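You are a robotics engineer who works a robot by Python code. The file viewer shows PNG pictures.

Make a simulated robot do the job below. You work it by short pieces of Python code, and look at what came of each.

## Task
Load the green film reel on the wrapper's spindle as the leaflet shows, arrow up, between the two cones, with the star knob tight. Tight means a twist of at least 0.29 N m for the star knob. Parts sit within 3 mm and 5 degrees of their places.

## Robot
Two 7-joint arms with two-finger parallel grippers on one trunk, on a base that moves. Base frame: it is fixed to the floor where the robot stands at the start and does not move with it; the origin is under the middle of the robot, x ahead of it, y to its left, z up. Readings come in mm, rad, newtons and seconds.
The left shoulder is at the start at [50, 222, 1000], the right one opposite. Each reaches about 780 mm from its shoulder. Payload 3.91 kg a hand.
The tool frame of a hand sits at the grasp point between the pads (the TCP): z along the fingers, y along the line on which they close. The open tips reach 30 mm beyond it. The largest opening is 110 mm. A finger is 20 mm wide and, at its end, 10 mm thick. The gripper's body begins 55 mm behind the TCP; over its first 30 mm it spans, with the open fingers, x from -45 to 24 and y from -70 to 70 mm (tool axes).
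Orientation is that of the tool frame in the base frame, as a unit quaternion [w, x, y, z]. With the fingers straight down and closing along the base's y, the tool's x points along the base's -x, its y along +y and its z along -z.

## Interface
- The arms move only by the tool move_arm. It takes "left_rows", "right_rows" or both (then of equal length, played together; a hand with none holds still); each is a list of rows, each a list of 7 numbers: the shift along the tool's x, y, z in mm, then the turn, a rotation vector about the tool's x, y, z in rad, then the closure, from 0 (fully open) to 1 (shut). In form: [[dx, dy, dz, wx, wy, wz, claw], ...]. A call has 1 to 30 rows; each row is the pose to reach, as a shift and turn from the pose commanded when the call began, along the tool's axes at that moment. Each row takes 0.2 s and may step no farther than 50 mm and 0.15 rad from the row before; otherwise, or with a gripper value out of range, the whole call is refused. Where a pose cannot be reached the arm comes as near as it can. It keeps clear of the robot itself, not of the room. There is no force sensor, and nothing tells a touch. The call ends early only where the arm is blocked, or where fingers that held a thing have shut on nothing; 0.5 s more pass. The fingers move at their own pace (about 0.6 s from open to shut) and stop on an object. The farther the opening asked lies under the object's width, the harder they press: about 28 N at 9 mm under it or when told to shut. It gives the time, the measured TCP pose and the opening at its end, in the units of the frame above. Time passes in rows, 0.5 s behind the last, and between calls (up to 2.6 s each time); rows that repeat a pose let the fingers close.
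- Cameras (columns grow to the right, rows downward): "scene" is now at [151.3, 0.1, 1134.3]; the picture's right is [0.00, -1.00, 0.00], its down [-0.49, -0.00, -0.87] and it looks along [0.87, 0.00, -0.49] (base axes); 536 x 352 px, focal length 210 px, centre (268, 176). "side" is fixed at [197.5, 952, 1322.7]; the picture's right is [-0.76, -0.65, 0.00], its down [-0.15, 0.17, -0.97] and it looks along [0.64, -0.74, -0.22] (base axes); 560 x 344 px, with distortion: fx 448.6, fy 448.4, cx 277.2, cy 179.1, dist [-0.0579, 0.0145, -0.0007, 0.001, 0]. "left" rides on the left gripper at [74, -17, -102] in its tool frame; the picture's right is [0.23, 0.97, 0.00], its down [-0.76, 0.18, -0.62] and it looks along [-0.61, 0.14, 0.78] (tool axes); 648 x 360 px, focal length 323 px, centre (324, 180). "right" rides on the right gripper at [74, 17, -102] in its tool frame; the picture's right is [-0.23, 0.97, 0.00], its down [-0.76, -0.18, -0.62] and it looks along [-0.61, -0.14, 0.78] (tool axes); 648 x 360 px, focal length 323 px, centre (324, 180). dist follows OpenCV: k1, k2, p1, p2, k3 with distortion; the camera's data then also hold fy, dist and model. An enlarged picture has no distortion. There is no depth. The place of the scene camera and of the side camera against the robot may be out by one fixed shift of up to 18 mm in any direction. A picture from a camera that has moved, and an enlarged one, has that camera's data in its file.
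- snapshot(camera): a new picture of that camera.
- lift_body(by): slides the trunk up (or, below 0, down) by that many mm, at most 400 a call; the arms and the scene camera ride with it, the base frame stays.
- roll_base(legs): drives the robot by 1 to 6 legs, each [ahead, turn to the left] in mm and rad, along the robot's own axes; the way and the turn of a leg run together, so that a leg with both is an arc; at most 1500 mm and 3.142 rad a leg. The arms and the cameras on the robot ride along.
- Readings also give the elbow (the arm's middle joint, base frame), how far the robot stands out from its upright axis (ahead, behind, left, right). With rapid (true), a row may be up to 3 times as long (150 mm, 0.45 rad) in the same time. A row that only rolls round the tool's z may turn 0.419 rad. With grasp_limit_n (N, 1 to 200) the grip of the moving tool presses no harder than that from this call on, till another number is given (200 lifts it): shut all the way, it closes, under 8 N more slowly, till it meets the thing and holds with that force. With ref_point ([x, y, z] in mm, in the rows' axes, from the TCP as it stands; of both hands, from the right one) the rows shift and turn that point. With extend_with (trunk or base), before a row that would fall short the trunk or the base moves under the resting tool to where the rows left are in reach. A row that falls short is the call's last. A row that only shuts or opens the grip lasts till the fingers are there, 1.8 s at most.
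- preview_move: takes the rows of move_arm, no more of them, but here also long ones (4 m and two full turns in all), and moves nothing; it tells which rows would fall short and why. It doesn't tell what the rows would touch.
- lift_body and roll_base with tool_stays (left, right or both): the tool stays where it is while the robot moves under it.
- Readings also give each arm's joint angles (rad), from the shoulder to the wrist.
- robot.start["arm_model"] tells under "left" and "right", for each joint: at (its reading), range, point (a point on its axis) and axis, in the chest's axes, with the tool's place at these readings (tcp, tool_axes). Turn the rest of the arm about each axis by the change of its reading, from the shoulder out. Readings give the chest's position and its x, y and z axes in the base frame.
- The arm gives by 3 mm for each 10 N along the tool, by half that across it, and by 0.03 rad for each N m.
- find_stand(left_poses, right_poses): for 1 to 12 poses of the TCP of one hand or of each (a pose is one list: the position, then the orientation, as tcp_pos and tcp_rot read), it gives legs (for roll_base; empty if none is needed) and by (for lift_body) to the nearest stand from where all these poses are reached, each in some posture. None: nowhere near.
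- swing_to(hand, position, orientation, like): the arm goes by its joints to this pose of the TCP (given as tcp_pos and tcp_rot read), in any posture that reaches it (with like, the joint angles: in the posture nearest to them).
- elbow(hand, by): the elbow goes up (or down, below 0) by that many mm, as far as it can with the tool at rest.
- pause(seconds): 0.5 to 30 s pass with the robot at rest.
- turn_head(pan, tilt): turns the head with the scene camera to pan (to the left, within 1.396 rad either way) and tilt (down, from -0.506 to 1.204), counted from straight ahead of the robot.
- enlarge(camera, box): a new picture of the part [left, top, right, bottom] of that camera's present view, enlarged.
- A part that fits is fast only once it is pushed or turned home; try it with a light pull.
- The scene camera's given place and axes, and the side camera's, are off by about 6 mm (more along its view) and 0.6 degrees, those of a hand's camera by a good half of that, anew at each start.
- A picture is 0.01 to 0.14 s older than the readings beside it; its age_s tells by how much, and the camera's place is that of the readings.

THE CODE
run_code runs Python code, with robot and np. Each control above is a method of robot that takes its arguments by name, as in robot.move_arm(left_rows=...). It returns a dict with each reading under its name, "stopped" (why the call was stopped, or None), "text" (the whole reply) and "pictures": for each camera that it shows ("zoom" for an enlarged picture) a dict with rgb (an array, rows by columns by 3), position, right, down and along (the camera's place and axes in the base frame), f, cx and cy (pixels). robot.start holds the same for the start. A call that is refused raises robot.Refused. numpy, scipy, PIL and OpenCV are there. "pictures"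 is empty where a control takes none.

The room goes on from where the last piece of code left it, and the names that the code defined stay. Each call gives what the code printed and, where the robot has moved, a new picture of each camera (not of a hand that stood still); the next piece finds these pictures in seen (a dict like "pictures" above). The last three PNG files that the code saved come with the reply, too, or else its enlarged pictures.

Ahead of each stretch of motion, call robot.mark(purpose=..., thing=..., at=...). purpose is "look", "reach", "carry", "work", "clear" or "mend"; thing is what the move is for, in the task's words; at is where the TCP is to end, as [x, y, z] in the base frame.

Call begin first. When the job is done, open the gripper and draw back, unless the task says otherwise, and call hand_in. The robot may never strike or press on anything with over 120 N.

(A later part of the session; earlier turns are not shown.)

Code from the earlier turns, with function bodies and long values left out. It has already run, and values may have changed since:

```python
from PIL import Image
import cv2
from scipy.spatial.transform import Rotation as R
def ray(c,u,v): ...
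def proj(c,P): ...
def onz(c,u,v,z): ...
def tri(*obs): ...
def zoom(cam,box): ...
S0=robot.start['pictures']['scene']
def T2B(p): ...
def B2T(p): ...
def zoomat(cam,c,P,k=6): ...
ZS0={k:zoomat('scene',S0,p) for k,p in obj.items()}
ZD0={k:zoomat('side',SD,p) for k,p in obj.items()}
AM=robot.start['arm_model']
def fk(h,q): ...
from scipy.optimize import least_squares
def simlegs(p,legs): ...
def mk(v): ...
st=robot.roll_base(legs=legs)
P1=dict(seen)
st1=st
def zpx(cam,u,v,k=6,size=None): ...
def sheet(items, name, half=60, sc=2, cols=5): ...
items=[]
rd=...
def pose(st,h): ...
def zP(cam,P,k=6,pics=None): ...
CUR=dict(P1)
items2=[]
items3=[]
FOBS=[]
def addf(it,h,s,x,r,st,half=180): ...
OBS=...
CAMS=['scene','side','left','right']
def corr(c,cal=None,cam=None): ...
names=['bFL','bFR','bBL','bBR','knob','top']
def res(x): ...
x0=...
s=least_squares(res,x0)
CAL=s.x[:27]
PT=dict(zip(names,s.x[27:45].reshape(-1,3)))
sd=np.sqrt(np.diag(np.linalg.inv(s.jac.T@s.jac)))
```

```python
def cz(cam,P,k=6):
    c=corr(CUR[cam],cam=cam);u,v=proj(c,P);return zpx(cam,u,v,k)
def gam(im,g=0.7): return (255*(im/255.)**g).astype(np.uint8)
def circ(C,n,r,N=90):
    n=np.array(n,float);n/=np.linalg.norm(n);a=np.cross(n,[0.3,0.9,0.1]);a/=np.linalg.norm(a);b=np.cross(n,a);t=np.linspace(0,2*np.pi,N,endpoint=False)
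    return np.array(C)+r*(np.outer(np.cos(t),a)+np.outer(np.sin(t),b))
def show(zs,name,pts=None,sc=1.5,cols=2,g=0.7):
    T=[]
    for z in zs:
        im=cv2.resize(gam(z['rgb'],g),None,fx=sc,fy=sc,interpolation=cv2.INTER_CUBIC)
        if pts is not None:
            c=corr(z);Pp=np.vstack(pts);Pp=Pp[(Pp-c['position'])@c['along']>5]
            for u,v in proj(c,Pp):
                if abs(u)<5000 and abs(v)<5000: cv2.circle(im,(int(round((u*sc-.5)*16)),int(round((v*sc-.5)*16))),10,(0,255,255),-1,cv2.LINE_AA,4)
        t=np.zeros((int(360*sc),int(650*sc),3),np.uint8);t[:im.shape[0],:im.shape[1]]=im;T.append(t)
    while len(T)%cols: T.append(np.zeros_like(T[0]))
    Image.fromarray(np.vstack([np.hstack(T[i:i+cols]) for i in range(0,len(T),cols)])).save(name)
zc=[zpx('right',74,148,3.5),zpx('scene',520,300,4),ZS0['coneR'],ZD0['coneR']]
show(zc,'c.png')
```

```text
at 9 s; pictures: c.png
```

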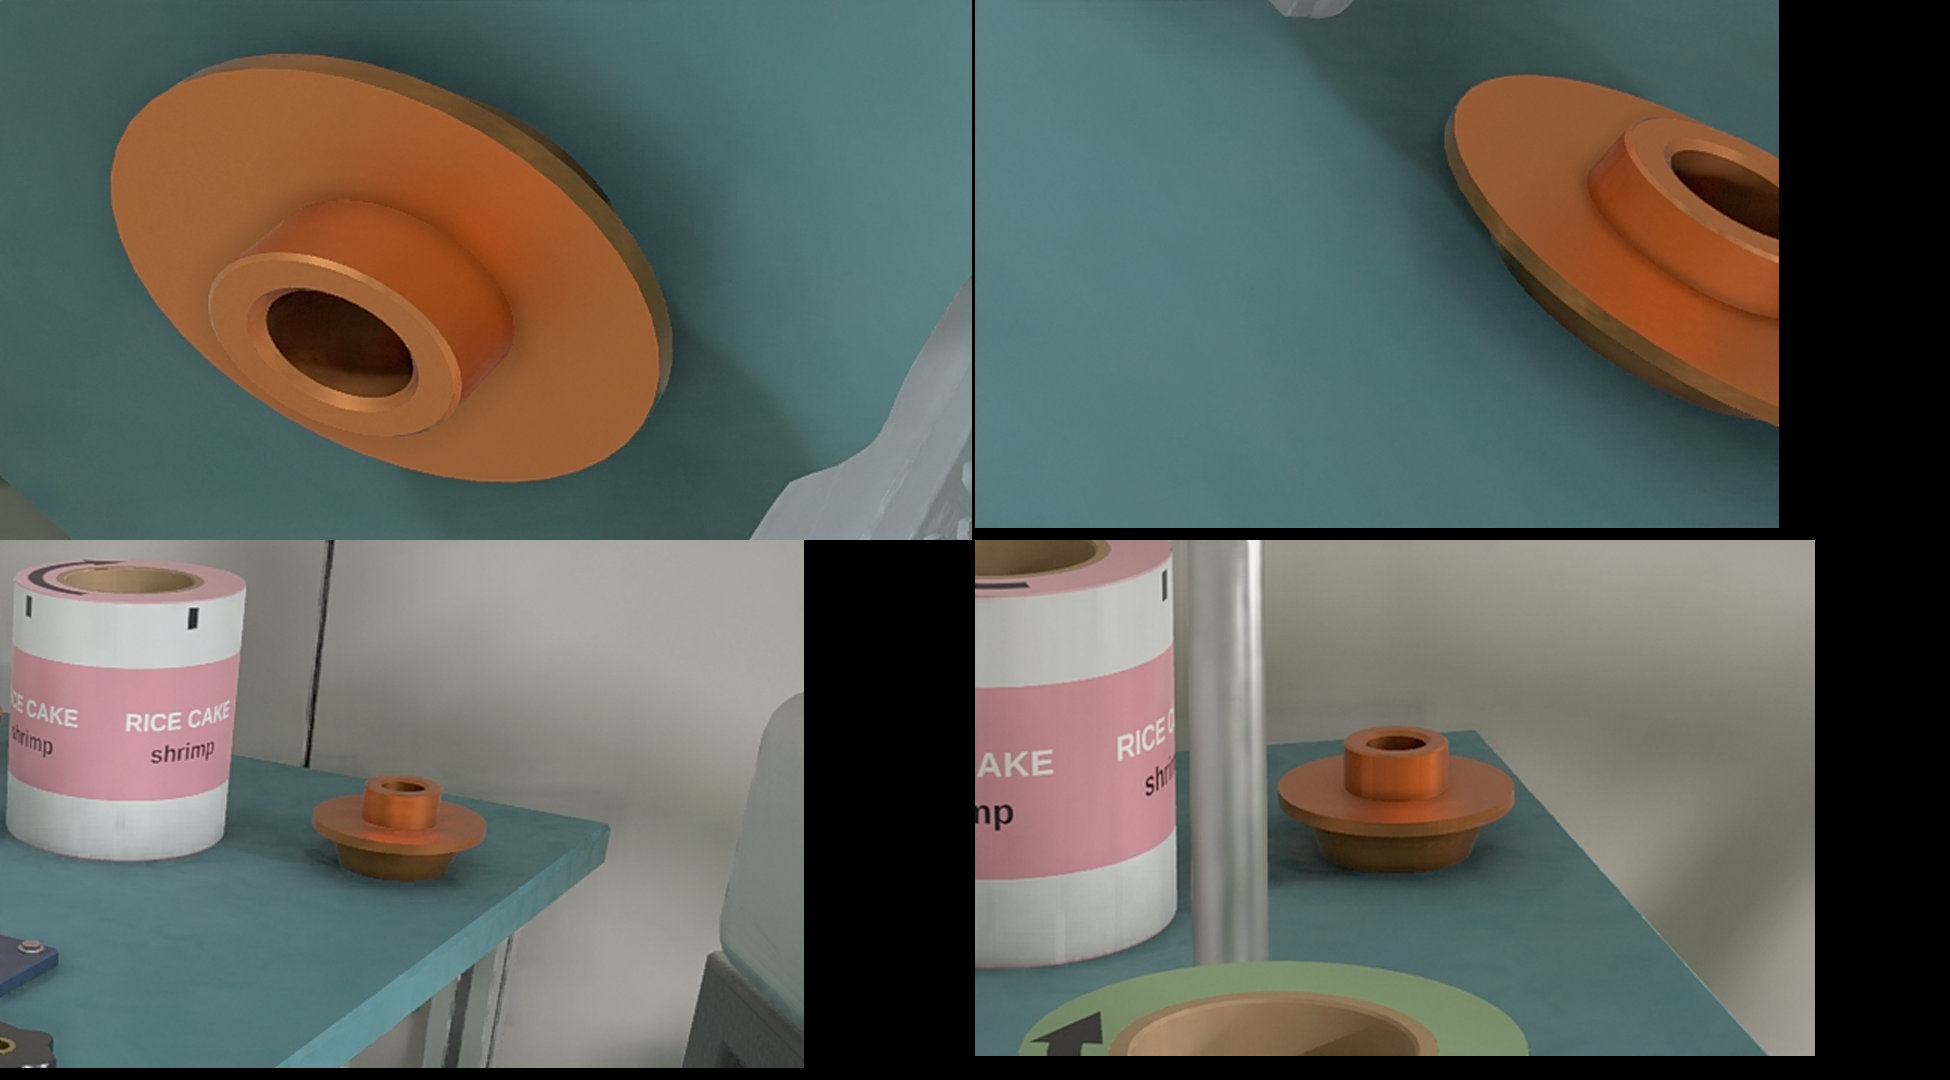

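```python
def picks(zs,pl,sc=1.5,cols=2):
    out=[]
    for u,v in pl:
        i=int(u//(650*sc));j=int(v//(360*sc));out.append(ray(corr(zs[j*cols+i]),(u-i*int(650*sc)+.5)/sc,(v-j*int(360*sc)+.5)/sc))
    return out
def rcd(rays,C,n,r):
    P=circ(C,n,r,1440);o_=[]
    for o,d in rays:
        dist=np.linalg.norm(np.cross(P-o,d),axis=1).min()
        X=o+d*((C-o)@n)/(d@n);o_.append(dist*np.sign(np.linalg.norm(X-C)-r))
    return o_
EZ=np.array([0,0,1.])
ft=picks(zc,[(111,188),(265,69),(500,482),(659,360),(470,128),(190,340),(1530,75),(1454,118),(313,820),(486,826),(1279,789),(1514,790),(1396,824)])
fb=picks(zc,[(300,54),(672,340),(1445,140),(1396,836),(400,853)])
ht=picks(zc,[(209,300),(390,436),(462,385),(285,252),(1344,743),(1448,743),(1396,727),(364,786),(441,788)])
hb=picks(zc,[(345,199),(514,322),(1396,800),(1589,185)])
bo=picks(zc,[(266,322),(413,367),(305,290),(378,397),(1671,165)])
tb=picks(zc,[(398,880),(345,866),(446,869),(1396,872),(1324,852),(1468,852)])
def f(x):
    C=lambda z:np.array([x[0],x[1],z])
    return np.array(rcd(ft,C(x[2]),EZ,x[3])+rcd(fb,C(x[4]),EZ,x[3])+rcd(ht,C(x[5]),EZ,x[6])+rcd(hb,C(x[2]),EZ,x[6])+rcd(bo,C(x[7]),EZ,x[8])+rcd(tb,C(x[9]),EZ,x[10]))
c0=T2B([525,-1170,0])
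s=least_squares(f,[c0[0],c0[1],810,50,805,828,22,826,13,781,32],diff_step=1e-4,x_scale=1);print(s.x,B2T([*s.x[:2],0]),s.fun.round(1))
CR=np.array([*s.x[:2],0])
zg=[zpx('scene',189,205,3.3),zpx('left',317,180,2.4),zpx('side',268,278,3.8),zpx('side',183,222,6),ZS0['coneL'],zpx('scene',300,235,5)]
show(zg,'c.png')
```

```text
[1250.953 -272.602  807.186   49.915  801.957  826.075   21.927  825.106
   12.693  780.065   31.001] [  527.007 -1166.816     0.   ] [-0.2 -0.1 -0.1 -0.2 -0.4 -0.5  0.5 -0.1  1.1 -0.1 -0.3 -0.   0.4  0.3
  0.1 -0.2  0.4 -0.5 -0.1 -0.2 -0.   0.1  0.1 -0.1  0.2  0.5  0.2  0.2
  0.1 -0.7 -0.6  0.1 -0.   0.2 -0.1 -0.2 -0.2 -0.5 -0.   0.5  0.2  0. ]
at 9 s; pictures: c.png
```

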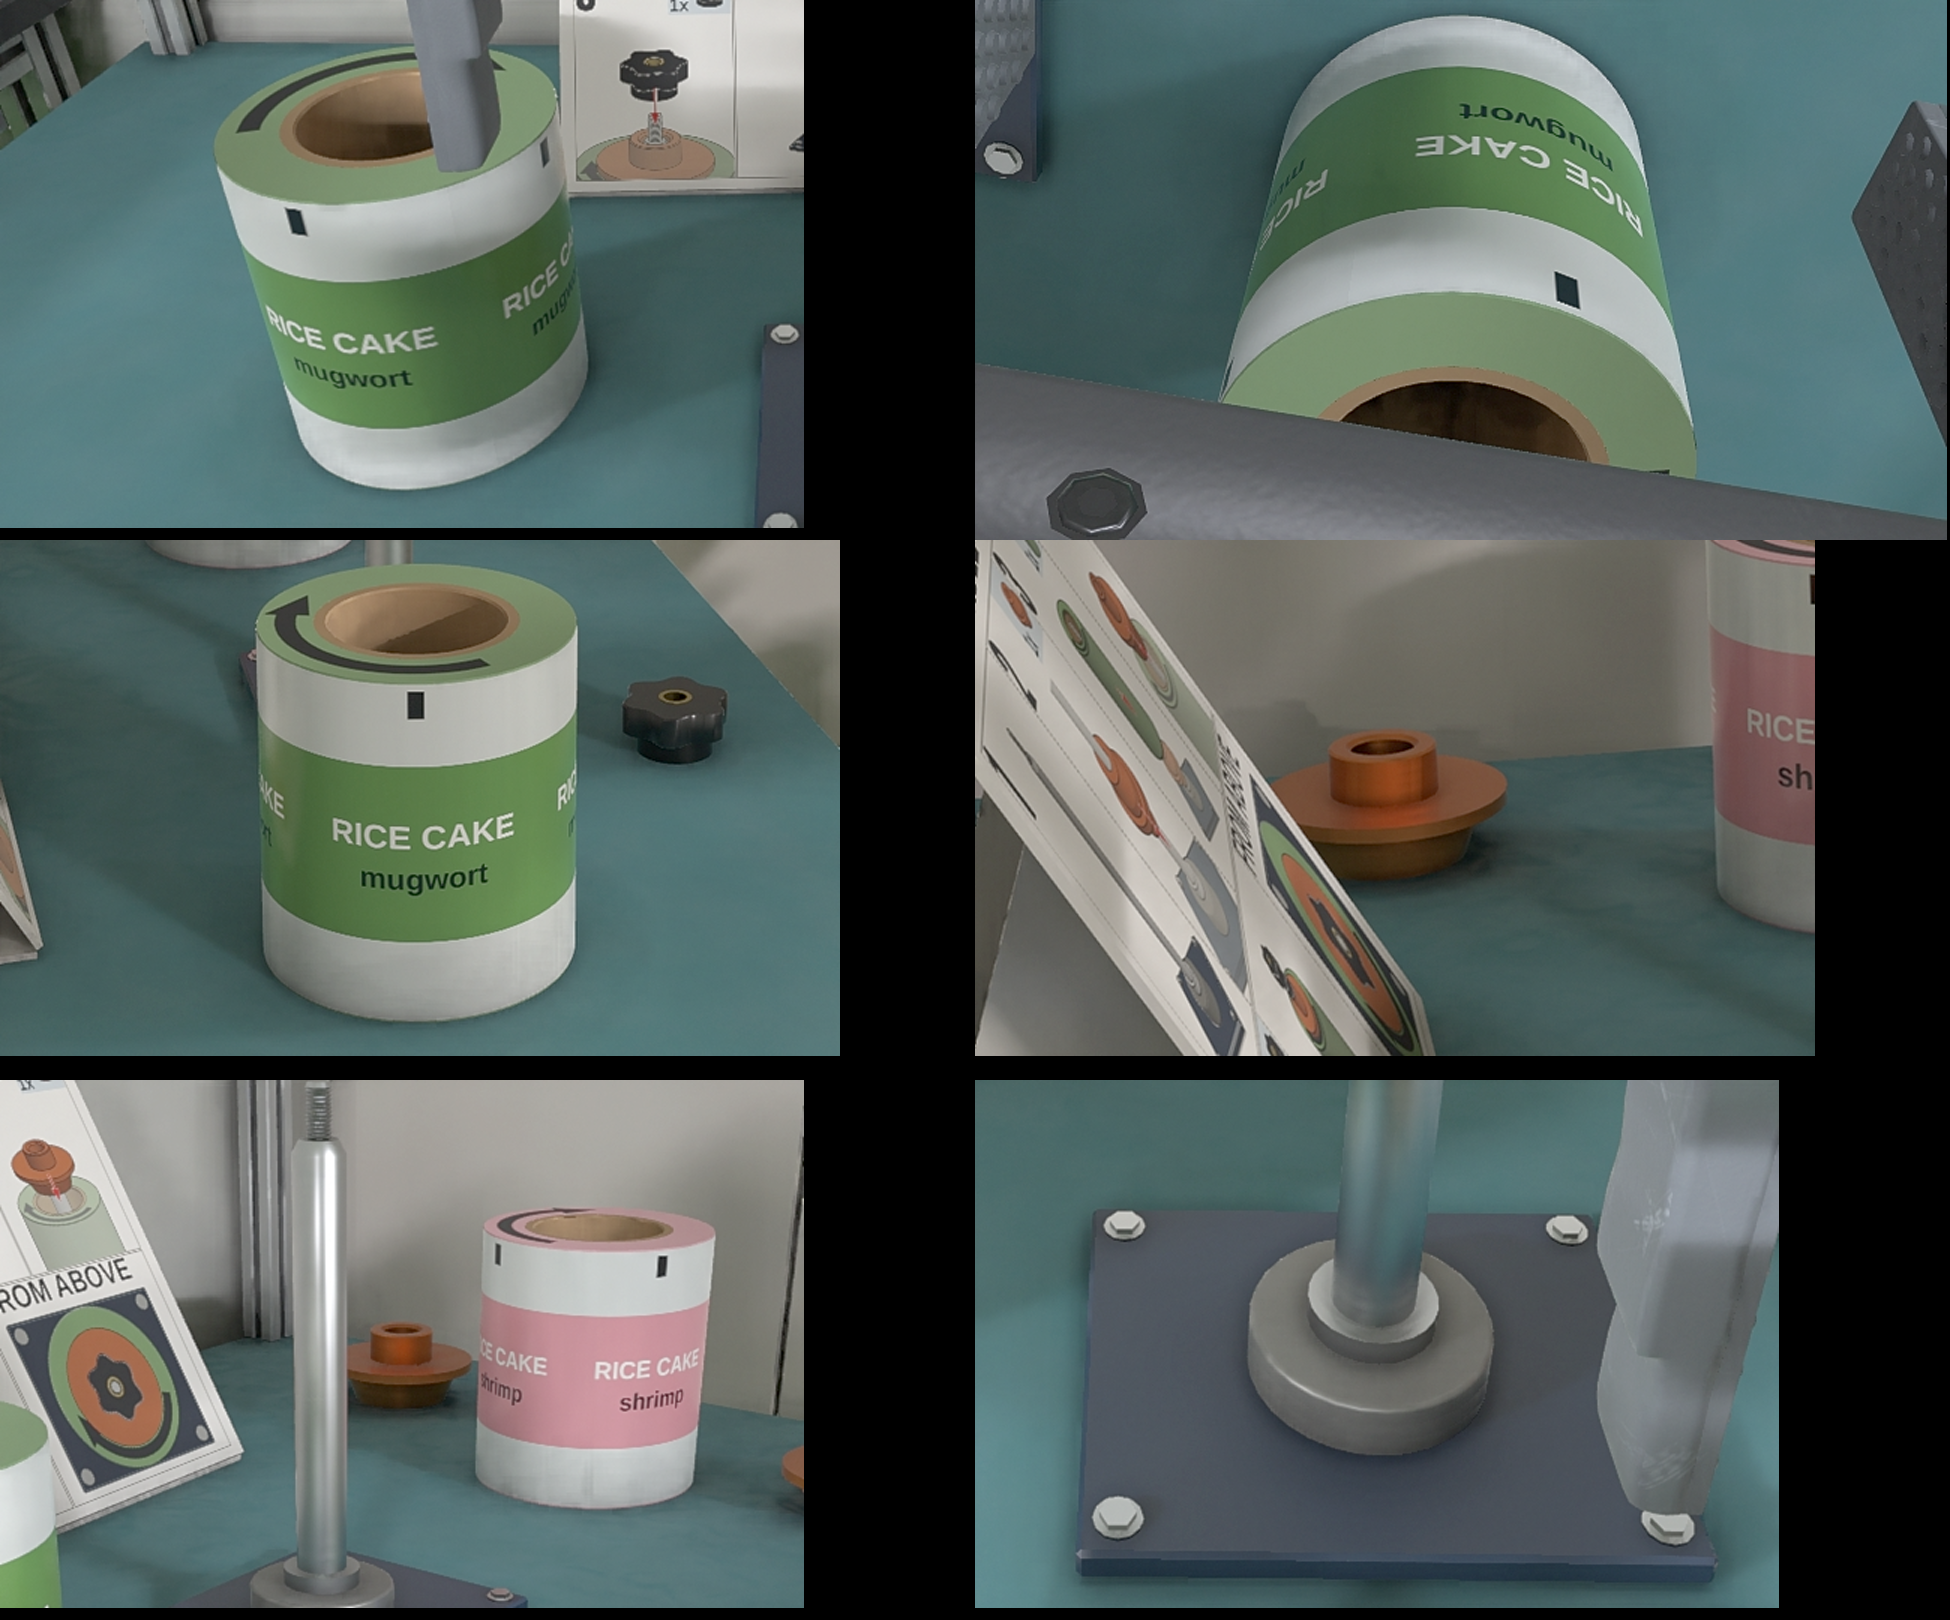

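```python
to=picks(zg,[(214,150),(320,203),(557,100),(400,46),(1450,292),(1696,445),(1240,380),(256,625),(577,622),(416,564),(416,684)])
ti=picks(zg,[(294,132),(358,160),(405,77),(1455,381),(1590,458),(1342,421),(326,621),(510,618),(416,654)])
bt=picks(zg,[(402,489),(587,370),(305,445),(1460,15),(418,1021),(264,945),(575,945)])
def f(x):
    C=lambda z:np.array([x[0],x[1],z])
    return np.array(rcd(to,C(x[2]),EZ,x[3])+rcd(ti,C(x[2]),EZ,x[4])+rcd(bt,C(x[5]),EZ,x[3]))
c0=T2B([695,-580,0])
s=least_squares(f,[c0[0],c0[1],930,67,38,781],diff_step=1e-4);print(s.x,B2T([*s.x[:2],0]),s.fun.round(1));GR=np.array([*s.x[:2],0])
def trir(rs):
    A=np.zeros((3,3));b=np.zeros(3)
    for o,d in rs:
        M=np.eye(3)-np.outer(d,d);A+=M;b+=M@o
    P=np.linalg.solve(A,b);return P,[round(float(np.linalg.norm(np.cross(P-o,d))),1) for o,d in rs]
P,e=trir(picks(zg,[(1382,745),(401,1330)]));print('coneL',B2T(P),e);CL=P*[1,1,0]
P,e=tri((corr(ZS0['coneL']),599/1.5,149/1.5),(corr(ZD0['pink']),280,46));print('pink',B2T(P),e);PK=P
SP=PT['top']*[1,1,0]
sh=picks(zg,[(1308,1300),(1439,1303),(1380,1343),(283,1568),(360,1568),(322,1581)])
s=least_squares(lambda x:rcd(sh,SP+EZ*x[0],EZ,x[1]),[816,18],diff_step=1e-4);print('shoulder',s.x,s.fun.round(1))
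def zat(z,u,v,C):
    o,d=ray(corr(z),u,v);t=((C-o)[:2]@d[:2])/(d[:2]@d[:2]);X=o+t*d;return X[2],np.linalg.norm((X-C)[:2])
for uv in [(279,137),(254,152),(305,152),(267,110),(291,110),(261,137)]: print(uv,zat(ZD0['sptop'],*uv,SP))
Sc=corr(CUR['scene'],cam='scene');Sd=corr(CUR['side'],cam='side');S0c=corr(S0,cam='scene')
print('leaf TR',B2T(tri((Sc,352.5,94),(S0c,230.5,79))[0]),'leaf TL',B2T(tri((Sc,220.5,94),(Sd,129,191))[0]),'BL',B2T(onz(Sc,223,192,780)))
print('corner',B2T(onz(corr(ZS0['coneR']),610/1.5,286/1.5,780)),B2T(onz(S0c,163,268,780)))
for n,(u,v) in dict(w1=(352,236),w2=(535,316)).items(): print(n,B2T(onz(S0c,u,v,0)))
print('post',B2T(onz(corr(ZS0['coneL']),268/1.5,260/1.5,780)))
```

```text
[878.855 214.219 929.309  68.123  38.505 780.305] [ 695.978 -577.833    0.   ] [-0.3 -0.1  0.3  0.9  0.5 -0.2 -0.6  0.3 -0.1  0.1  0.4 -0.2 -0.5 -1.4
 -0.1  0.2 -0.5  0.3  1.1 -0.3  0.1 -0.  -0.3  0.1  0.1 -0.1  0.2]
coneL [  895.585 -1202.393   827.095] [0.3, 0.3]
pink [  697.816 -1128.435   929.348] [0.2, 0.2]
shoulder [815.139  19.176] [ 0.   0.1 -0.5  0.   0.1  0.4]
(279, 137) (np.float64(1016.1250786952817), np.float64(0.35011444165836214))
(254, 152) (np.float64(1008.8563458962441), np.float64(12.443580089155375))
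(305, 152) (np.float64(1008.5762156768992), np.float64(12.08634607962043))
(267, 110) (np.float64(1029.5315021091847), np.float64(5.968916804712478))
(291, 110) (np.float64(1029.4068548816342), np.float64(5.533630714368095))
(261, 137) (np.float64(1016.237338800108), np.float64(8.994595662849148))
leaf TR [ 1041.371 -1012.76   1045.505] leaf TL [1002.93  -597.259 1063.75 ] BL [ 858.112 -604.572  780.   ]
corner [  449.705 -1322.41    780.   ] [ 436.189 -212.305  780.   ]
w1 [  294.033 -1409.86      0.   ]
w2 [ -633.176 -1415.635     0.   ]
post [ 1079.064 -1275.312   780.   ]
at 9 s; pictures: none, as the robot has not moved
```

```python
def grid(h,st,y):
    p,Rm=pose(st,h)
    return np.array([p+Rm@[x,y,z] for x in range(-60,141,20) for z in range(-240,41,20)])
zz=[zpx('side',350,160,2.8)]
show(zz,'a.png',[grid('left',st,0)],sc=2.5,cols=1,g=0.5)
z=dict(CUR['scene']);z['cam']='scene'
pts=[]
for h,y in(('left',-17),('right',17)):
    p,Rm=pose(st,h);pts.append([p+Rm@[74,y,-102]]);pts.append([p+Rm@[x,yy,zq] for x in(-45,24) for yy in(-70,70) for zq in(-55,-85)])
show([z],'b.png',pts,sc=2.5,cols=1,g=0.6)
```

```text
at 9 s; pictures: a.png, b.png
```

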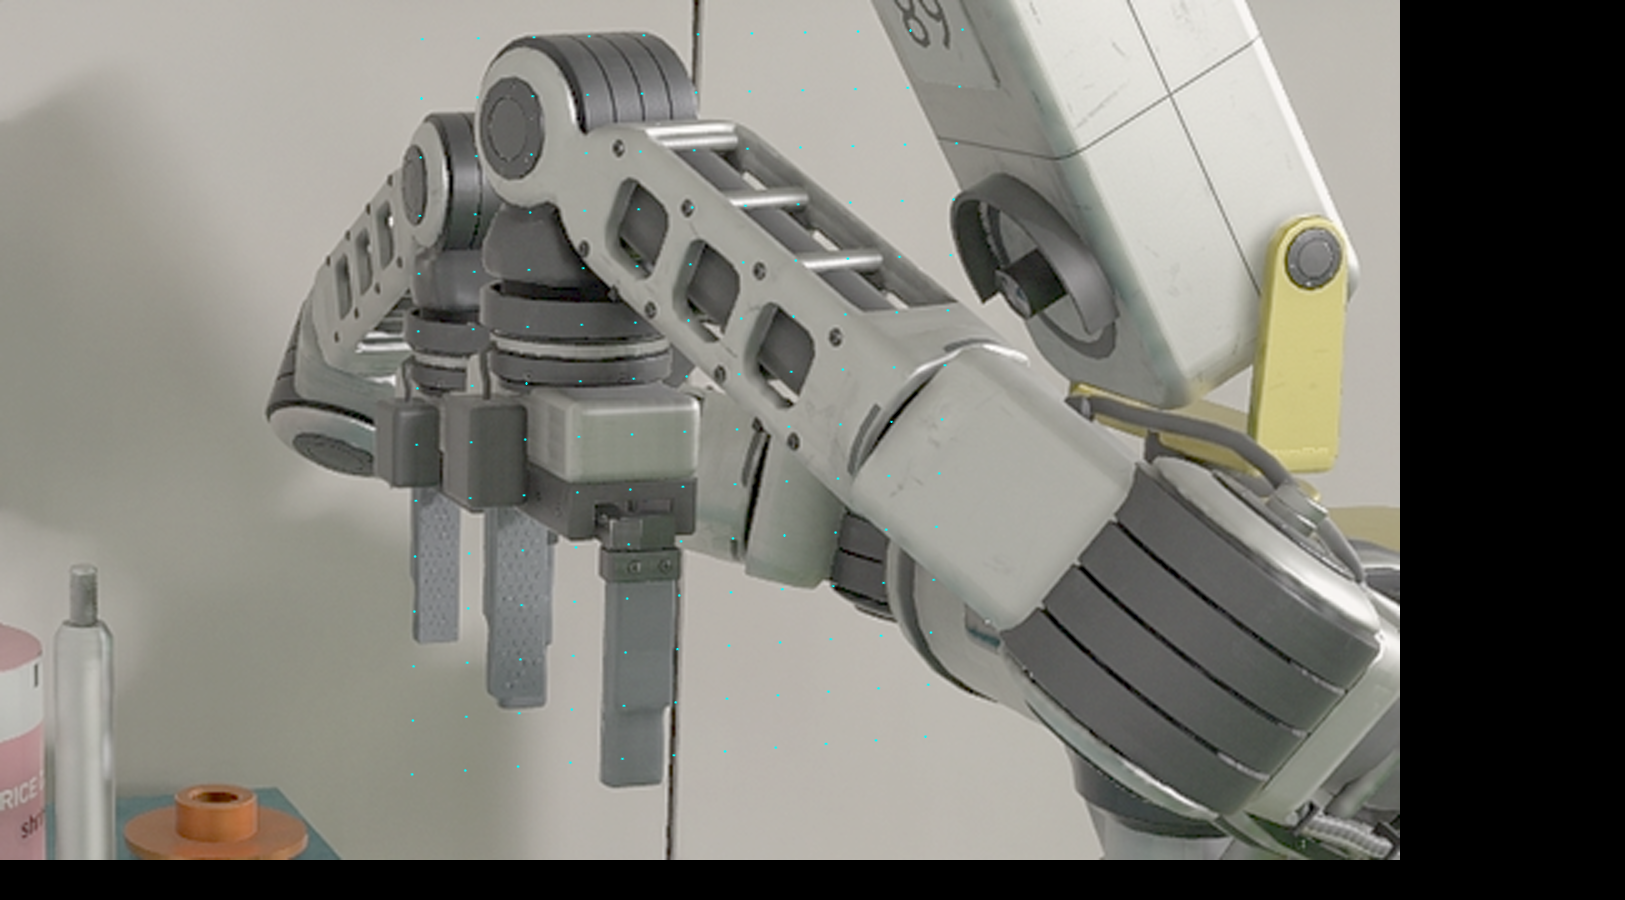

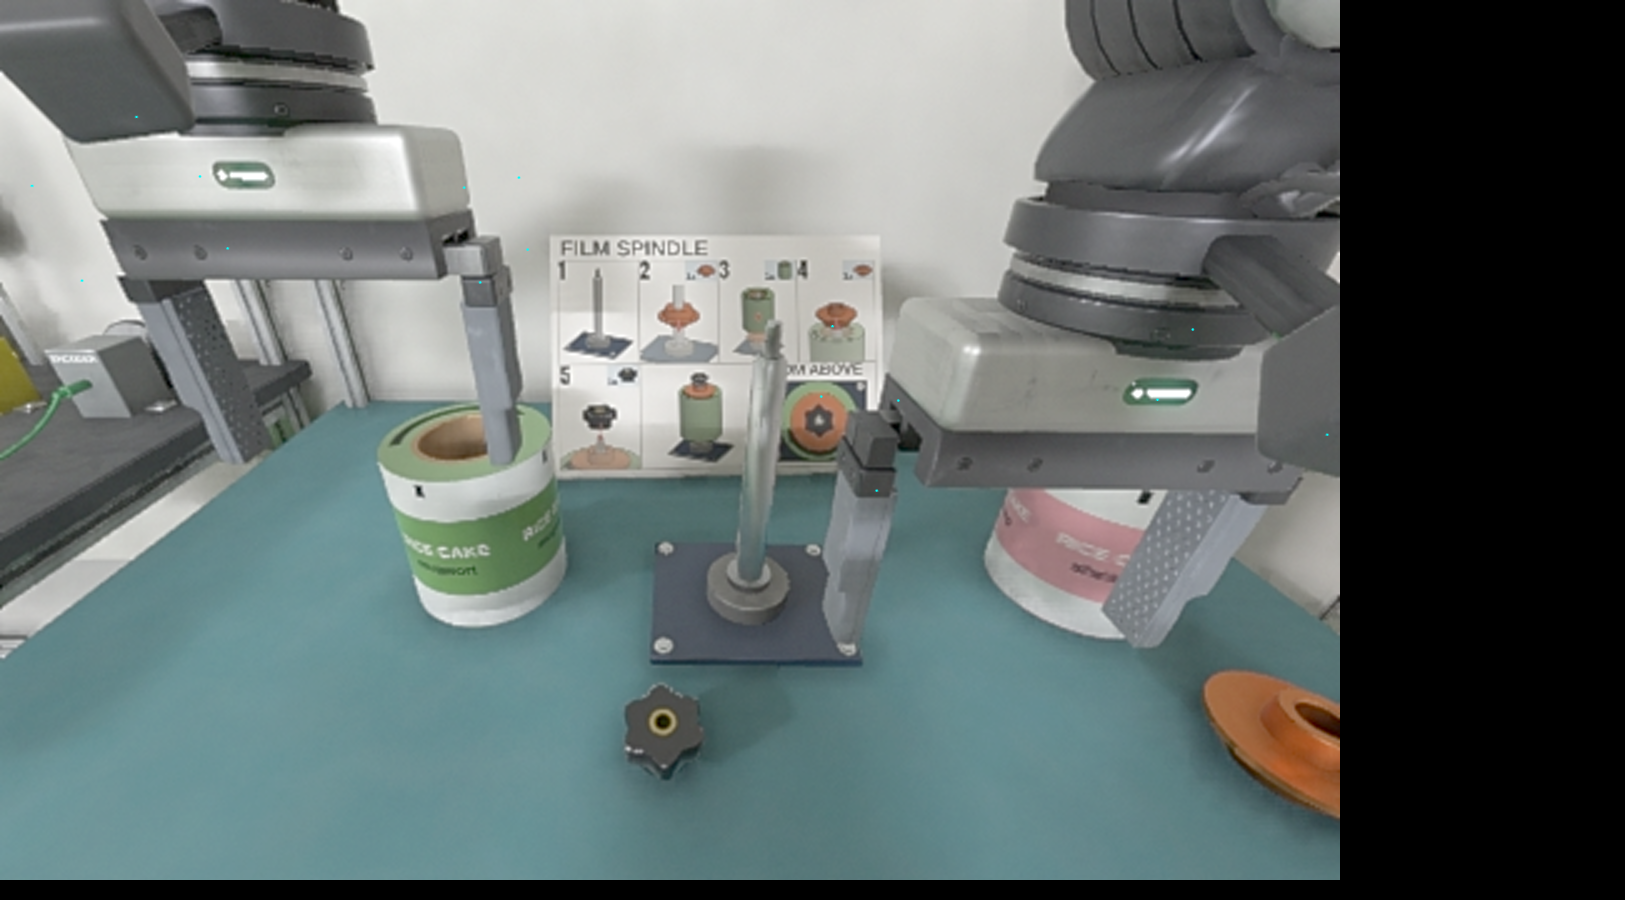

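```python
from scipy.spatial.transform import Slerp
from scipy.ndimage import gaussian_filter1d
D=np.deg2rad
def nz(v): v=np.array(v,float);return v/np.linalg.norm(v)
def frame(z,x):
    z=nz(z);x=np.array(x,float);x=nz(x-(x@z)*z);return np.array([x,np.cross(z,x),z]).T
def hd(yaw,el=0): return T2B([np.cos(D(yaw))*np.cos(D(el)),np.sin(D(yaw))*np.cos(D(el)),np.sin(D(el))])
def ori(yaw,down): return frame(hd(yaw,-down),hd(yaw,-down-90))   # camera under / toward the robot
def dense(wps,v=35,w=0.125,blend=0.06):
    P=np.array([a[0] for a in wps]);Q=R.from_matrix([a[1] for a in wps]);C=np.array([a[2] for a in wps],float)
    seg=[max(np.linalg.norm(P[i+1]-P[i])/(wps[i+1][3] if len(wps[i+1])>3 else v),(Q[i].inv()*Q[i+1]).magnitude()/w,1e-3) for i in range(len(P)-1)]
    t=np.r_[0,np.cumsum(seg)];L=t[-1];sg=max(blend*L,0.5) if blend else 0.5;sg=min(sg,1.0)
    ts=np.linspace(-2*sg,L+2*sg,600);tc=np.clip(ts,0,L)
    q=Slerp(t,Q)(tc).as_quat()
    for i in range(1,len(q)):
        if q[i]@q[i-1]<0:q[i]*=-1
    X=np.c_[np.array([np.interp(tc,t,P[:,k]) for k in range(3)]).T,q,np.interp(tc,t,C)]
    X=gaussian_filter1d(X,sg/(ts[1]-ts[0]),axis=0,mode='nearest',truncate=2.0)
    return X,L+4*sg
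def rows_of(X,n,p0,R0):
    out=[]
    for i in np.linspace(0,len(X)-1,n+1)[1:]:
        x=X[int(round(i))]
        out.append([float(a) for a in [*(R0.T@(x[:3]-p0)),*R.from_matrix(R0.T@R.from_quat(x[3:7]).as_matrix()).as_rotvec(),min(1,max(0,round(x[7],4)))]])
    return out
CLAW={'left':0.,'right':0.}
def cl(gap): return 1-gap/110
def plan(**hw):
    kw={k:hw.pop(k) for k in('v','w','blend') if k in hw};d={}
    for h,wps in hw.items():
        p0,R0=pose(st,h);d[h]=(*dense([(p0,R0,CLAW[h])]+list(wps),**kw),p0,R0)
    n=int(np.ceil(max(a[1] for a in d.values())))
    return {h+'_rows':rows_of(X,n,p0,R0) for h,(X,L,p0,R0) in d.items()}
def rep():
    print('stopped:',st['stopped'],'t',st['clock'],'chest',B2T(st['chest position']).round(1))
    for h in('left','right'):
        p,Rm=pose(st,h);print(h,B2T(p).round(1),'z',B2T(Rm[:,2]),'x',B2T(Rm[:,0]),'gap',st[h+'_finger_gap'],'\n   q',st[h+'_joint angles'],'elbow',B2T(st[h+'_elbow']).round())
def go(rows,quiet=False,**kw):
    global st
    st=robot.move_arm(**rows,**kw)
    for k,v in rows.items(): CLAW[k[:-5]]=v[-1][6]
    CUR.update(st['pictures'])
    if st['stopped']: print(st['text'])
    if not quiet: rep()
def ik(h,p,Rm,q0,sw=None,chest=None):
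    Cc=np.array(st['chest axes']).T;cp=np.array(st['chest position']) if chest is None else chest
    pl=Cc.T@(p-cp);Rl=Cc.T@Rm;lo,hi=np.array(AM[h]['range']).T;q0=np.clip(q0,lo+1e-3,hi-1e-3)
    def f(q):
        t,Rr,pts,_=fk(h,q);return np.r_[t-pl,300*R.from_matrix(Rl.T@Rr).as_rotvec(),0.5*(q-q0)]
    s=least_squares(f,q0,bounds=(lo,hi));pts=fk(h,s.x)[2]
    return s.x,np.linalg.norm(s.fun[:6]),B2T(cp+Cc@pts[3]).round()
def chain(h,ps,chest=None,q=None):
    q=np.array(st[h+'_joint angles']) if q is None else q
    for p,Rm in ps:
        q,e,el=ik(h,p,Rm,q,chest=chest);print(h,B2T(p).round(),q.round(2),'err',round(e,1),'elbow',el)
    return q
def pv(h,ps):
    p0,R0=pose(st,h)
    print(robot.preview_move(**{h+'_rows':[[float(a) for a in [*(R0.T@(p-p0)),*R.from_matrix(R0.T@Rm).as_rotvec(),CLAW[h]]] for p,Rm in ps]})['text'])
H=T2B([545,-745,1010]);A=hd(62)
RRh=frame(A,hd(152));pRh=H-35*A
RLh=frame(hd(62-125),hd(62-125-90));pLh=H-14*RLh[:,2]
RLp=ori(-20,35)
Rpk=ori(0,90);ppk=CR+EZ*(807+2.5+30)
rs=[(ppk+EZ*70,Rpk),(ppk,Rpk),(ppk+EZ*150,Rpk),(pRh,RRh)]
ls=[(pLh-90*RLh[:,2],RLh),(pLh,RLh),(SP+EZ*1080-14*RLp[:,2],RLp),(SP+EZ*838.5-14*RLp[:,2],RLp)]
chain('right',rs);chain('left',ls+[(GR+53*hd(90)+EZ*930,ori(0,90))]);pv('right',rs[:3]);pv('left',ls[:2])
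```

```text
right [  527. -1167.   910.] [ 1.55  1.4  -1.22  1.85 -1.48  1.89 -2.65] err 0.0 elbow [  277. -1277.  1006.]
right [  527. -1167.   840.] [ 1.43  1.44 -1.32  1.91 -1.55  1.68 -2.67] err 0.0 elbow [  263. -1280.   997.]
right [  527. -1167.   990.] [ 2.17  1.3  -1.68  1.72 -1.33  2.01 -2.66] err 0.0 elbow [  288. -1269.  1054.]
right [ 529. -776. 1010.] [ 1.99  0.96 -1.98  2.43 -0.43 -0.4  -2.56] err 0.0 elbow [  378. -1219.  1070.]
left [ 498. -652. 1010.] [ 1.15  1.45 -1.08  2.49 -0.72  0.11 -2.39] err 0.0 elbow [ 243. -250.  987.]
left [ 539. -733. 1010.] [ 1.8   1.05 -1.78  2.37 -0.35 -0.21 -2.71] err 0.0 elbow [ 354. -293. 1034.]
left [ 653. -814. 1088.] [ 2.91 -0.17 -2.54  1.65 -0.68  0.33 -2.34] err 0.0 elbow [ 279. -604. 1281.]
left [ 653. -814.  847.] [ 2.11  0.03 -2.28  1.86 -2.45  0.84 -1.08] err 0.0 elbow [ 459. -545. 1141.]
left [ 696. -525.  930.] [ 1.92  0.57 -1.79  1.14 -1.29  1.67 -2.61] err 0.0 elbow [ 440. -396. 1086.]
every row is in reach
every row is in reach
at 9 s; pictures: scene, side
```

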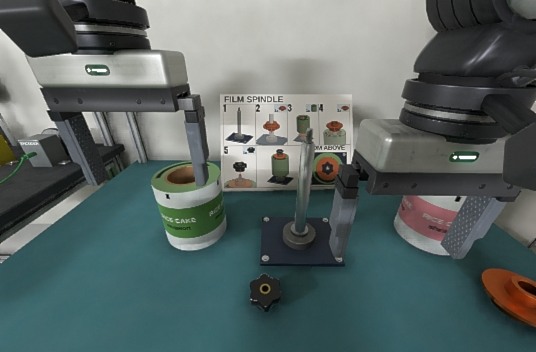

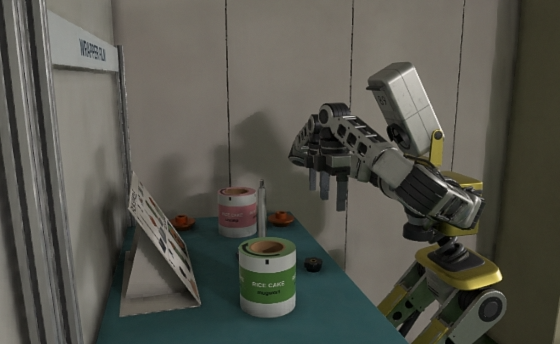

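```python
def sim(h,ps,q=None,start=None,chest=None,every=3):
    p0,R0=start or pose(st,h);q=np.array(st[h+'_joint angles']) if q is None else q
    for p,Rm in ps:
        X,L=dense([(p0,R0,0),(p,Rm,0)]);n=int(L)+1;mx=0;me=0
        for i in np.linspace(0,599,n+1)[1:].astype(int):
            qn,e,el=ik(h,X[i,:3],R.from_quat(X[i,3:7]).as_matrix(),q,chest=chest);mx=max(mx,abs(qn-q).max());me=max(me,e);q=qn
        print(h,B2T(p).round(),q.round(2),'maxerr',round(me,1),'maxstep',round(mx,2),'elbow',el,'n',n);p0,R0=p,Rm
    return q
H=T2B([560,-745,1000]);A=hd(85)
RRh=frame(A,hd(175));pRh=H-35*A
zl=hd(85-134.5,-35);RLh=frame(zl,-A);pLh=H-14*zl;print(zl@A)
RLp=ori(-20,35)
Rpk=ori(-25,90)
rs=[(ppk+EZ*70,Rpk),(ppk,Rpk),(ppk+EZ*80,Rpk),(pRh,RRh)]
ls=[(pLh-90*RLh[:,2],RLh),(pLh,RLh),(SP+EZ*1080-14*RLp[:,2],RLp),(SP+EZ*838.5-14*RLp[:,2],RLp)]
sim('right',rs);sim('left',ls)
```

```text
-0.574151256712316
right [  527. -1167.   910.] [ 1.51  1.39 -1.16  1.85 -1.48  1.9  -2.22] maxerr 0.0 maxstep 0.12 elbow [  278. -1277.  1004.] n 11
right [  527. -1167.   840.] [ 1.37  1.44 -1.26  1.91 -1.56  1.69 -2.23] maxerr 0.0 maxstep 0.08 elbow [  264. -1280.   995.] n 5
right [  527. -1167.   920.] [ 1.53  1.38 -1.15  1.84 -1.47  1.93 -2.21] maxerr 0.0 maxstep 0.09 elbow [  281. -1276.  1006.] n 5
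right [ 557. -780. 1000.] [ 1.07  0.86 -0.97  2.05 -0.83  0.52 -2.44] maxerr 0.0 maxstep 0.13 elbow [  392. -1200.   912.] n 16
left [ 505. -680. 1060.] [ 1.91  1.02 -1.19  2.33 -1.48  1.09 -0.44] maxerr 0.0 maxstep 0.16 elbow [ 352. -298. 1065.] n 15
left [ 553. -736. 1008.] [ 1.79  0.8  -1.34  2.24 -1.8   1.   -0.32] maxerr 0.0 maxstep 0.12 elbow [ 407. -340. 1053.] n 5
left [ 653. -814. 1088.] [ 2.15  0.26 -1.58  1.65 -1.86  1.21 -1.97] maxerr 0.0 maxstep 0.11 elbow [ 440. -483. 1160.] n 19
left [ 653. -814.  847.] [ 1.73  0.24 -1.89  1.86 -2.53  1.11 -1.5 ] maxerr 0.0 maxstep 0.1 elbow [ 486. -487. 1042.] n 9
at 9 s; pictures: none, as the robot has not moved
```

```python
def mark(pu,th,p): robot.mark(purpose=pu,thing=th,at=[float(a) for a in p])
mark('reach','first cone',ppk)
r=plan(right=[(ppk+EZ*75,Rpk,cl(72)),(ppk,Rpk,cl(72),22)]);print(len(r['right_rows']))
go(r)
def cone_pts(C,a):
    # C: middle of the flange; a: hub->taper
    return [circ(C+a*h,a,r_,N) for h,r_,N in[(-2.5,50,90),(2.5,50,90),(-21.5,22,50),(-22.5,14.5,30),(24.5,31,60)]]
def fing(h):
    p,Rm=pose(st,h);g=st[h+'_finger_gap']/2
    return [np.array([p+Rm@[x,s*g,z] for s in(1,-1) for x in(-10,10) for z in(30,25,20,15,10,5,0)])]
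C=CR+EZ*804.5
show([cz('right',C,1.3),cz('side',C,6)],'c.png',cone_pts(C,-EZ)+fing('right'))
```

```text
15
stopped: None t 12.3 chest [ 149.  -766.9 1000.6]
left [ 522.5 -614.2 1045. ] z [-0.002  0.001 -1.   ] x [-1.    -0.017  0.002] gap 109.9 
   q [1.979, 0.648, -1.286, 1.742, -1.119, 2.011, -1.895] elbow [ 421. -379. 1105.]
right [  525.6 -1168.3   839. ] z [-0.008 -0.006 -1.   ] x [-0.905  0.425  0.004] gap 72.7 
   q [1.597, 1.447, -1.499, 1.908, -1.538, 1.67, -2.224] elbow [  264. -1281.  1002.]
at 12 s; pictures: scene, right, side, c.png
```

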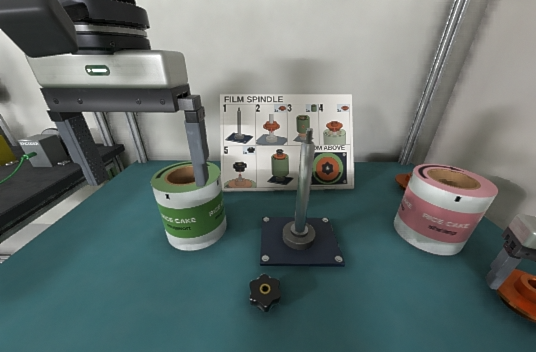

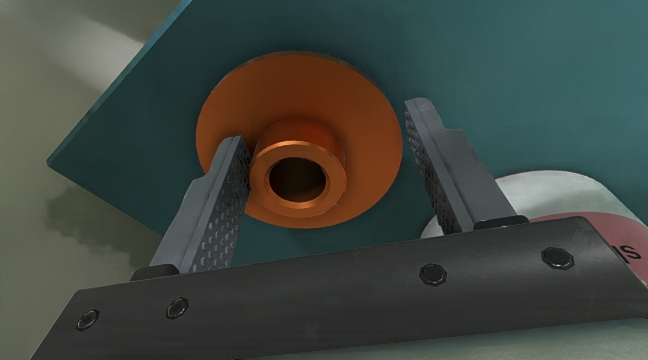

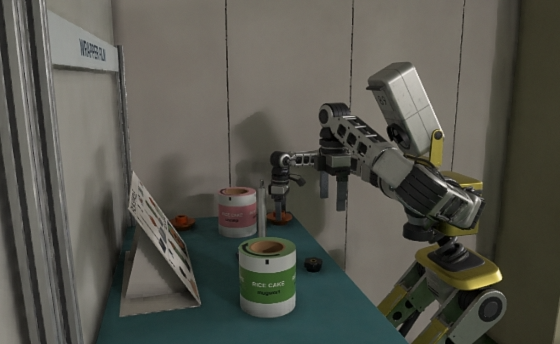

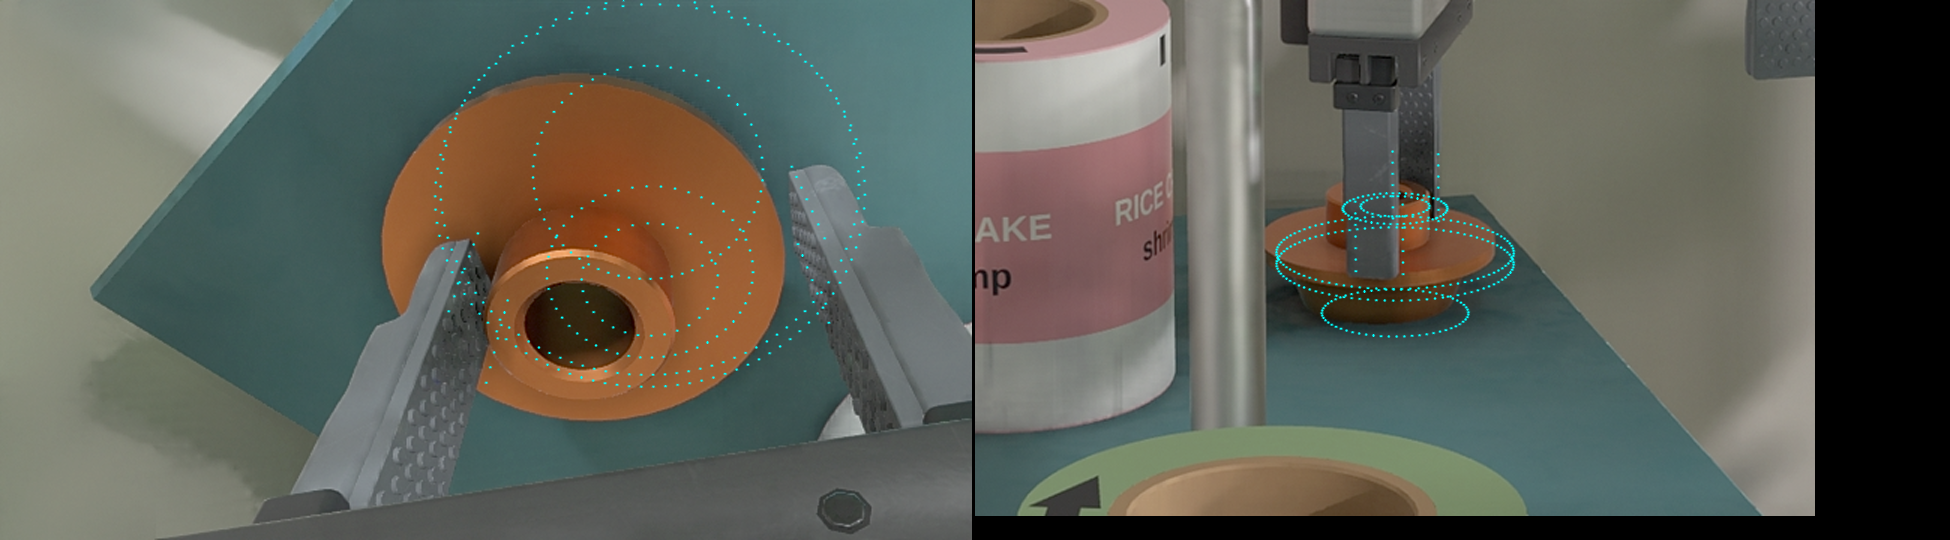

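```python
zs=[cz('right',C,1.3),cz('side',C,6)]
CIR=dict(fh=(-2.5,50),ft=(2.5,50),hub=(-21.5,22),hb=(-2.5,22),bore=(-20.5,12.75),tip=(24.5,31),bore_t=(22.5,12.75))
def fitcone(zs,pk,C0,a0,free_axis=True,**kw):
    rs={k:picks(zs,v,**kw) for k,v in pk.items()};u=nz(np.cross(a0,[.3,.9,.1]));w=np.cross(a0,u)
    def un(x): return C0+x[:3]-100,nz(a0+((x[3]-100)*u+(x[4]-100)*w)/50)
    def f(x):
        C,a=un(x);r=[]
        for k,v in rs.items(): r+=rcd(v,C+a*CIR[k][0],a,CIR[k][1])
        return np.r_[r,(x[3:]-100)*(0.02 if free_axis else 20),(x[:3]-100)*0.01]
    s=least_squares(f,np.full(5,100.),diff_step=1e-3);print('res',s.fun[:-5].round(1));return un(s.x)
C2,a2=fitcone(zs,dict(fh=[(382,245),(590,420),(784,258),(570,80),(730,370)],bore=[(524,324),(635,325),(580,281),(580,369)],hub=[(486,322),(675,322),(580,249)]),C,-EZ)
print(B2T(C2),B2T(a2))
C2,a2=fitcone(zs,dict(fh=[(382,245),(590,420),(784,258),(570,80),(730,370),(1495,240)],bore=[(524,324),(635,325),(580,281),(580,369)],hub=[(486,322),(675,322),(580,249),(1326,196),(1430,196)],tip=[(1378,323)]),C,-EZ)
print(B2T(C2),B2T(a2));p,Rm=pose(st,'right');print(Rm.T@(C2-p))
show([cz('scene',PT['knob'],4),cz('side',CL+EZ*804,6),cz('scene',GR+EZ*860,3),cz('scene',PK-EZ*60,2.5)],'c.png',[circ(PT['knob'],EZ,9,20),circ(GR+EZ*929.5,EZ,68),circ(PK,EZ,68)]+cone_pts(CL+EZ*804.5,-EZ))
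```

```text
res [-0.1  0.1  0.1  0.3 -0.2  0.3 -0.1  0.2  0.2 -0.5 -0.2 -0.2]
[  528.77  -1188.467   803.557] [-0.004 -0.016 -1.   ]
res [ 0.1  0.   0.2  0.6 -0.2 -0.3  0.3 -0.1  0.3  0.1 -0.4 -0.1 -0.1  0.4
 -0.1 -0.2]
[  529.063 -1188.723   803.229] [-0.003 -0.016 -1.   ]
[-11.972 -16.7    35.874]
at 12 s; pictures: c.png
```

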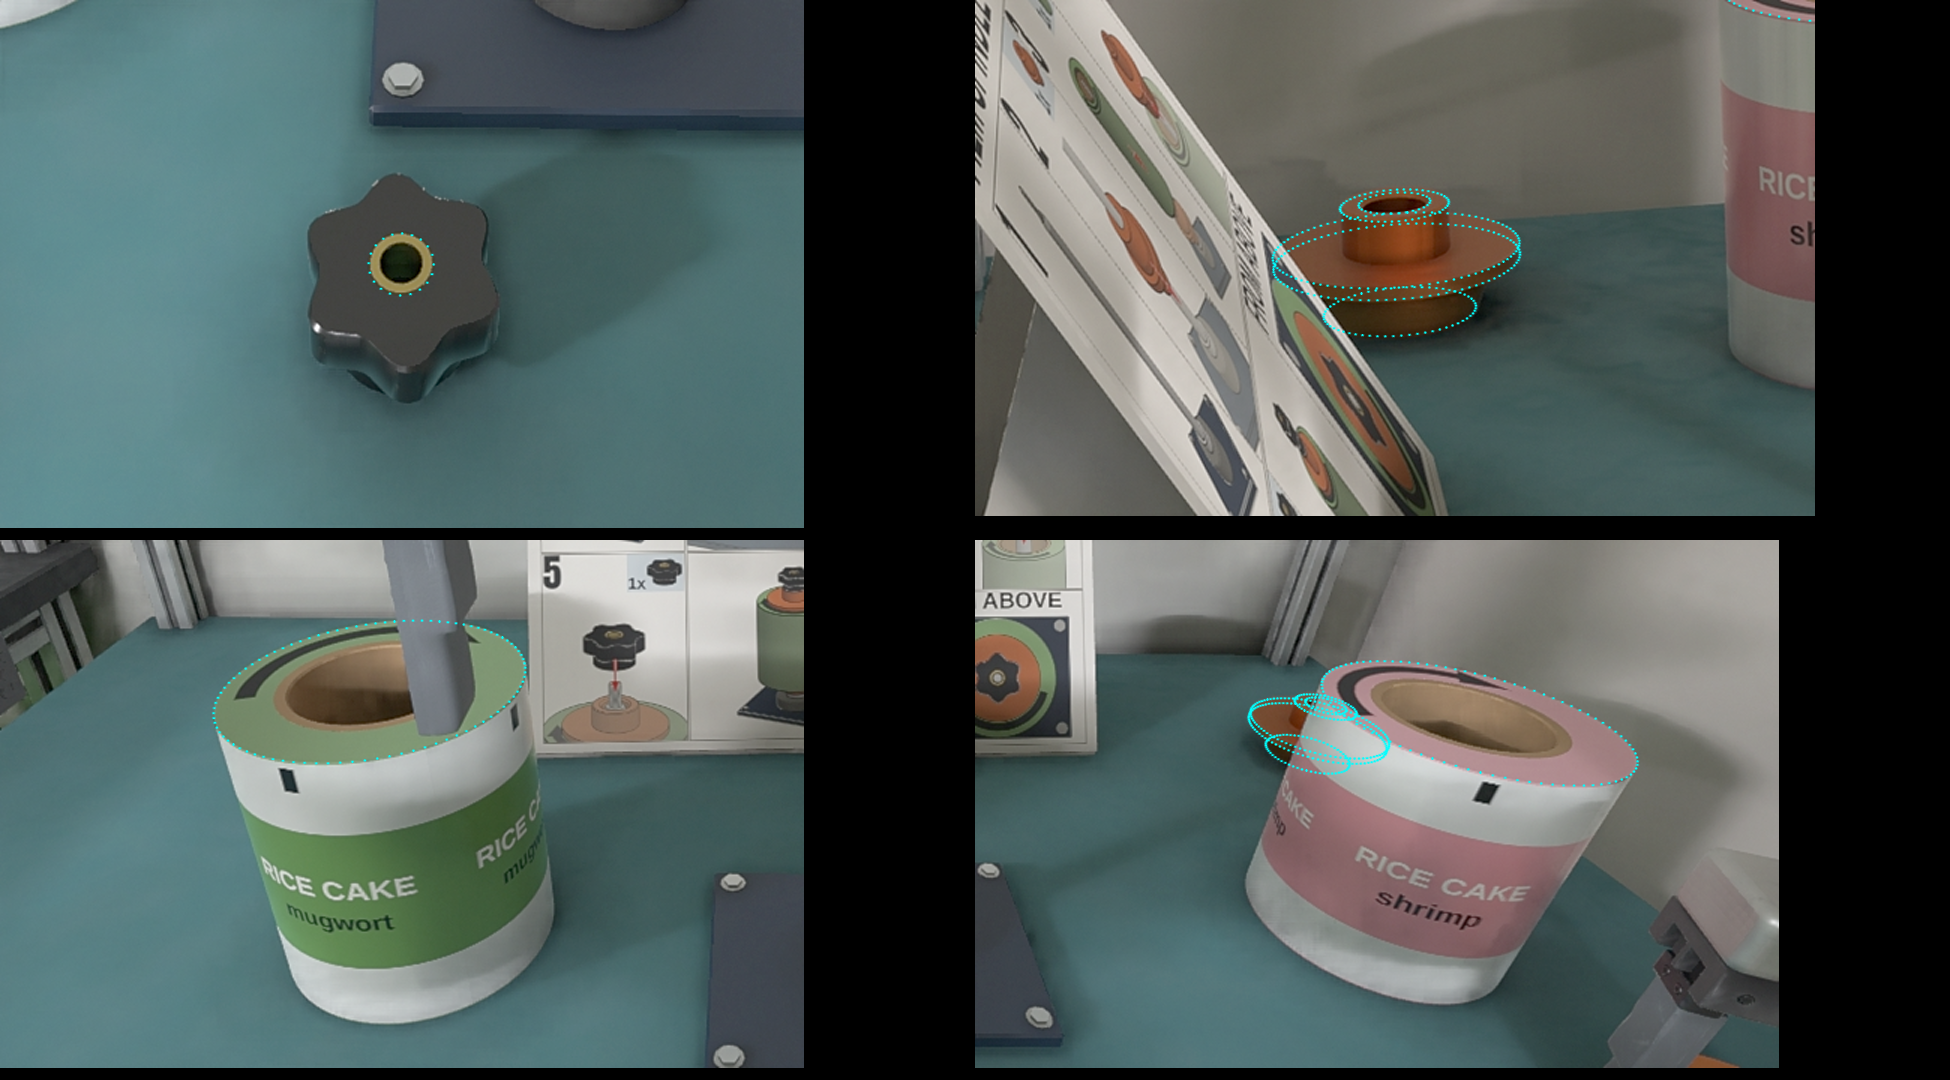

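```python
p0,R0_=pose(st1,'right')
for w in r['right_rows']: print(B2T(p0+R0_@w[:3]).round(1),np.round(w[3:],3))
print(st['text'])
zs=[zpx('right',255,180,4),zpx('scene',515,280,4)]
show(zs,'c.png',cone_pts(C2,a2)+fing('right'))
```

```text
[ 471.9 -887.5  995.2] [0.    0.    0.005 0.004]
[ 475.3 -904.7  990.2] [0.    0.    0.032 0.025]
[ 481.3 -935.1  981.4] [0.    0.    0.081 0.062]
[ 487.8 -967.8  972. ] [0.001 0.    0.133 0.102]
[  494.2 -1000.5   962.5] [0.001 0.    0.185 0.142]
[  500.7 -1033.2   953.1] [0.001 0.    0.237 0.182]
[  507.1 -1066.    943.6] [0.001 0.    0.289 0.222]
[  513.4 -1097.9   934.4] [0.001 0.    0.34  0.261]
[  519.8 -1130.4   924.9] [0.002 0.    0.391 0.301]
[  524.9 -1156.3   912.9] [0.002 0.    0.433 0.333]
[  526.9 -1166.1   894.8] [0.002 0.    0.448 0.345]
[  527.  -1166.8   873.3] [0.002 0.    0.45  0.346]
[  527.  -1166.8   853. ] [0.002 0.    0.45  0.346]
[  527.  -1166.8   841.6] [0.002 0.    0.45  0.346]
[  527.  -1166.8   839.5] [0.002 0.    0.45  0.346]
clock: 12.3
left_tcp_pos: [804.6, 53.3, 1045.0]
left_tcp_rot: [-0.001, -0.457, 0.89, 0.0]
left_finger_gap: 109.9
left_joint angles: [1.979, 0.648, -1.286, 1.742, -1.119, 2.011, -1.895]
left_elbow: [555.3, 112.3, 1105.2]
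right_tcp_pos: [1251.3, -274.6, 839.0]
right_tcp_rot: [-0.001, -0.244, 0.97, -0.005]
right_finger_gap: 72.7
right_joint angles: [1.597, 1.447, -1.499, 1.908, -1.538, 1.67, -2.224]
right_elbow: [1185.9, -552.4, 1002.4]
right joints allow a turn about the tool's z of: [5.236, -0.698]
trunk travel left (down, up): [-242.0, 240.0]
robot x, y, heading: [708.4, -338.5, 0.941]
stands out: [420.0, 293.0, 454.0, 575.0]
chest position: [704.5, -337.6, 1000.6]
chest axes: [[0.5845, 0.8114, 0.0003], [-0.8114, 0.5845, 0.0003], [0.0, -0.0004, 1.0]]
head pan, tilt: [0.0, 0.517]
at 12 s; pictures: c.png
```

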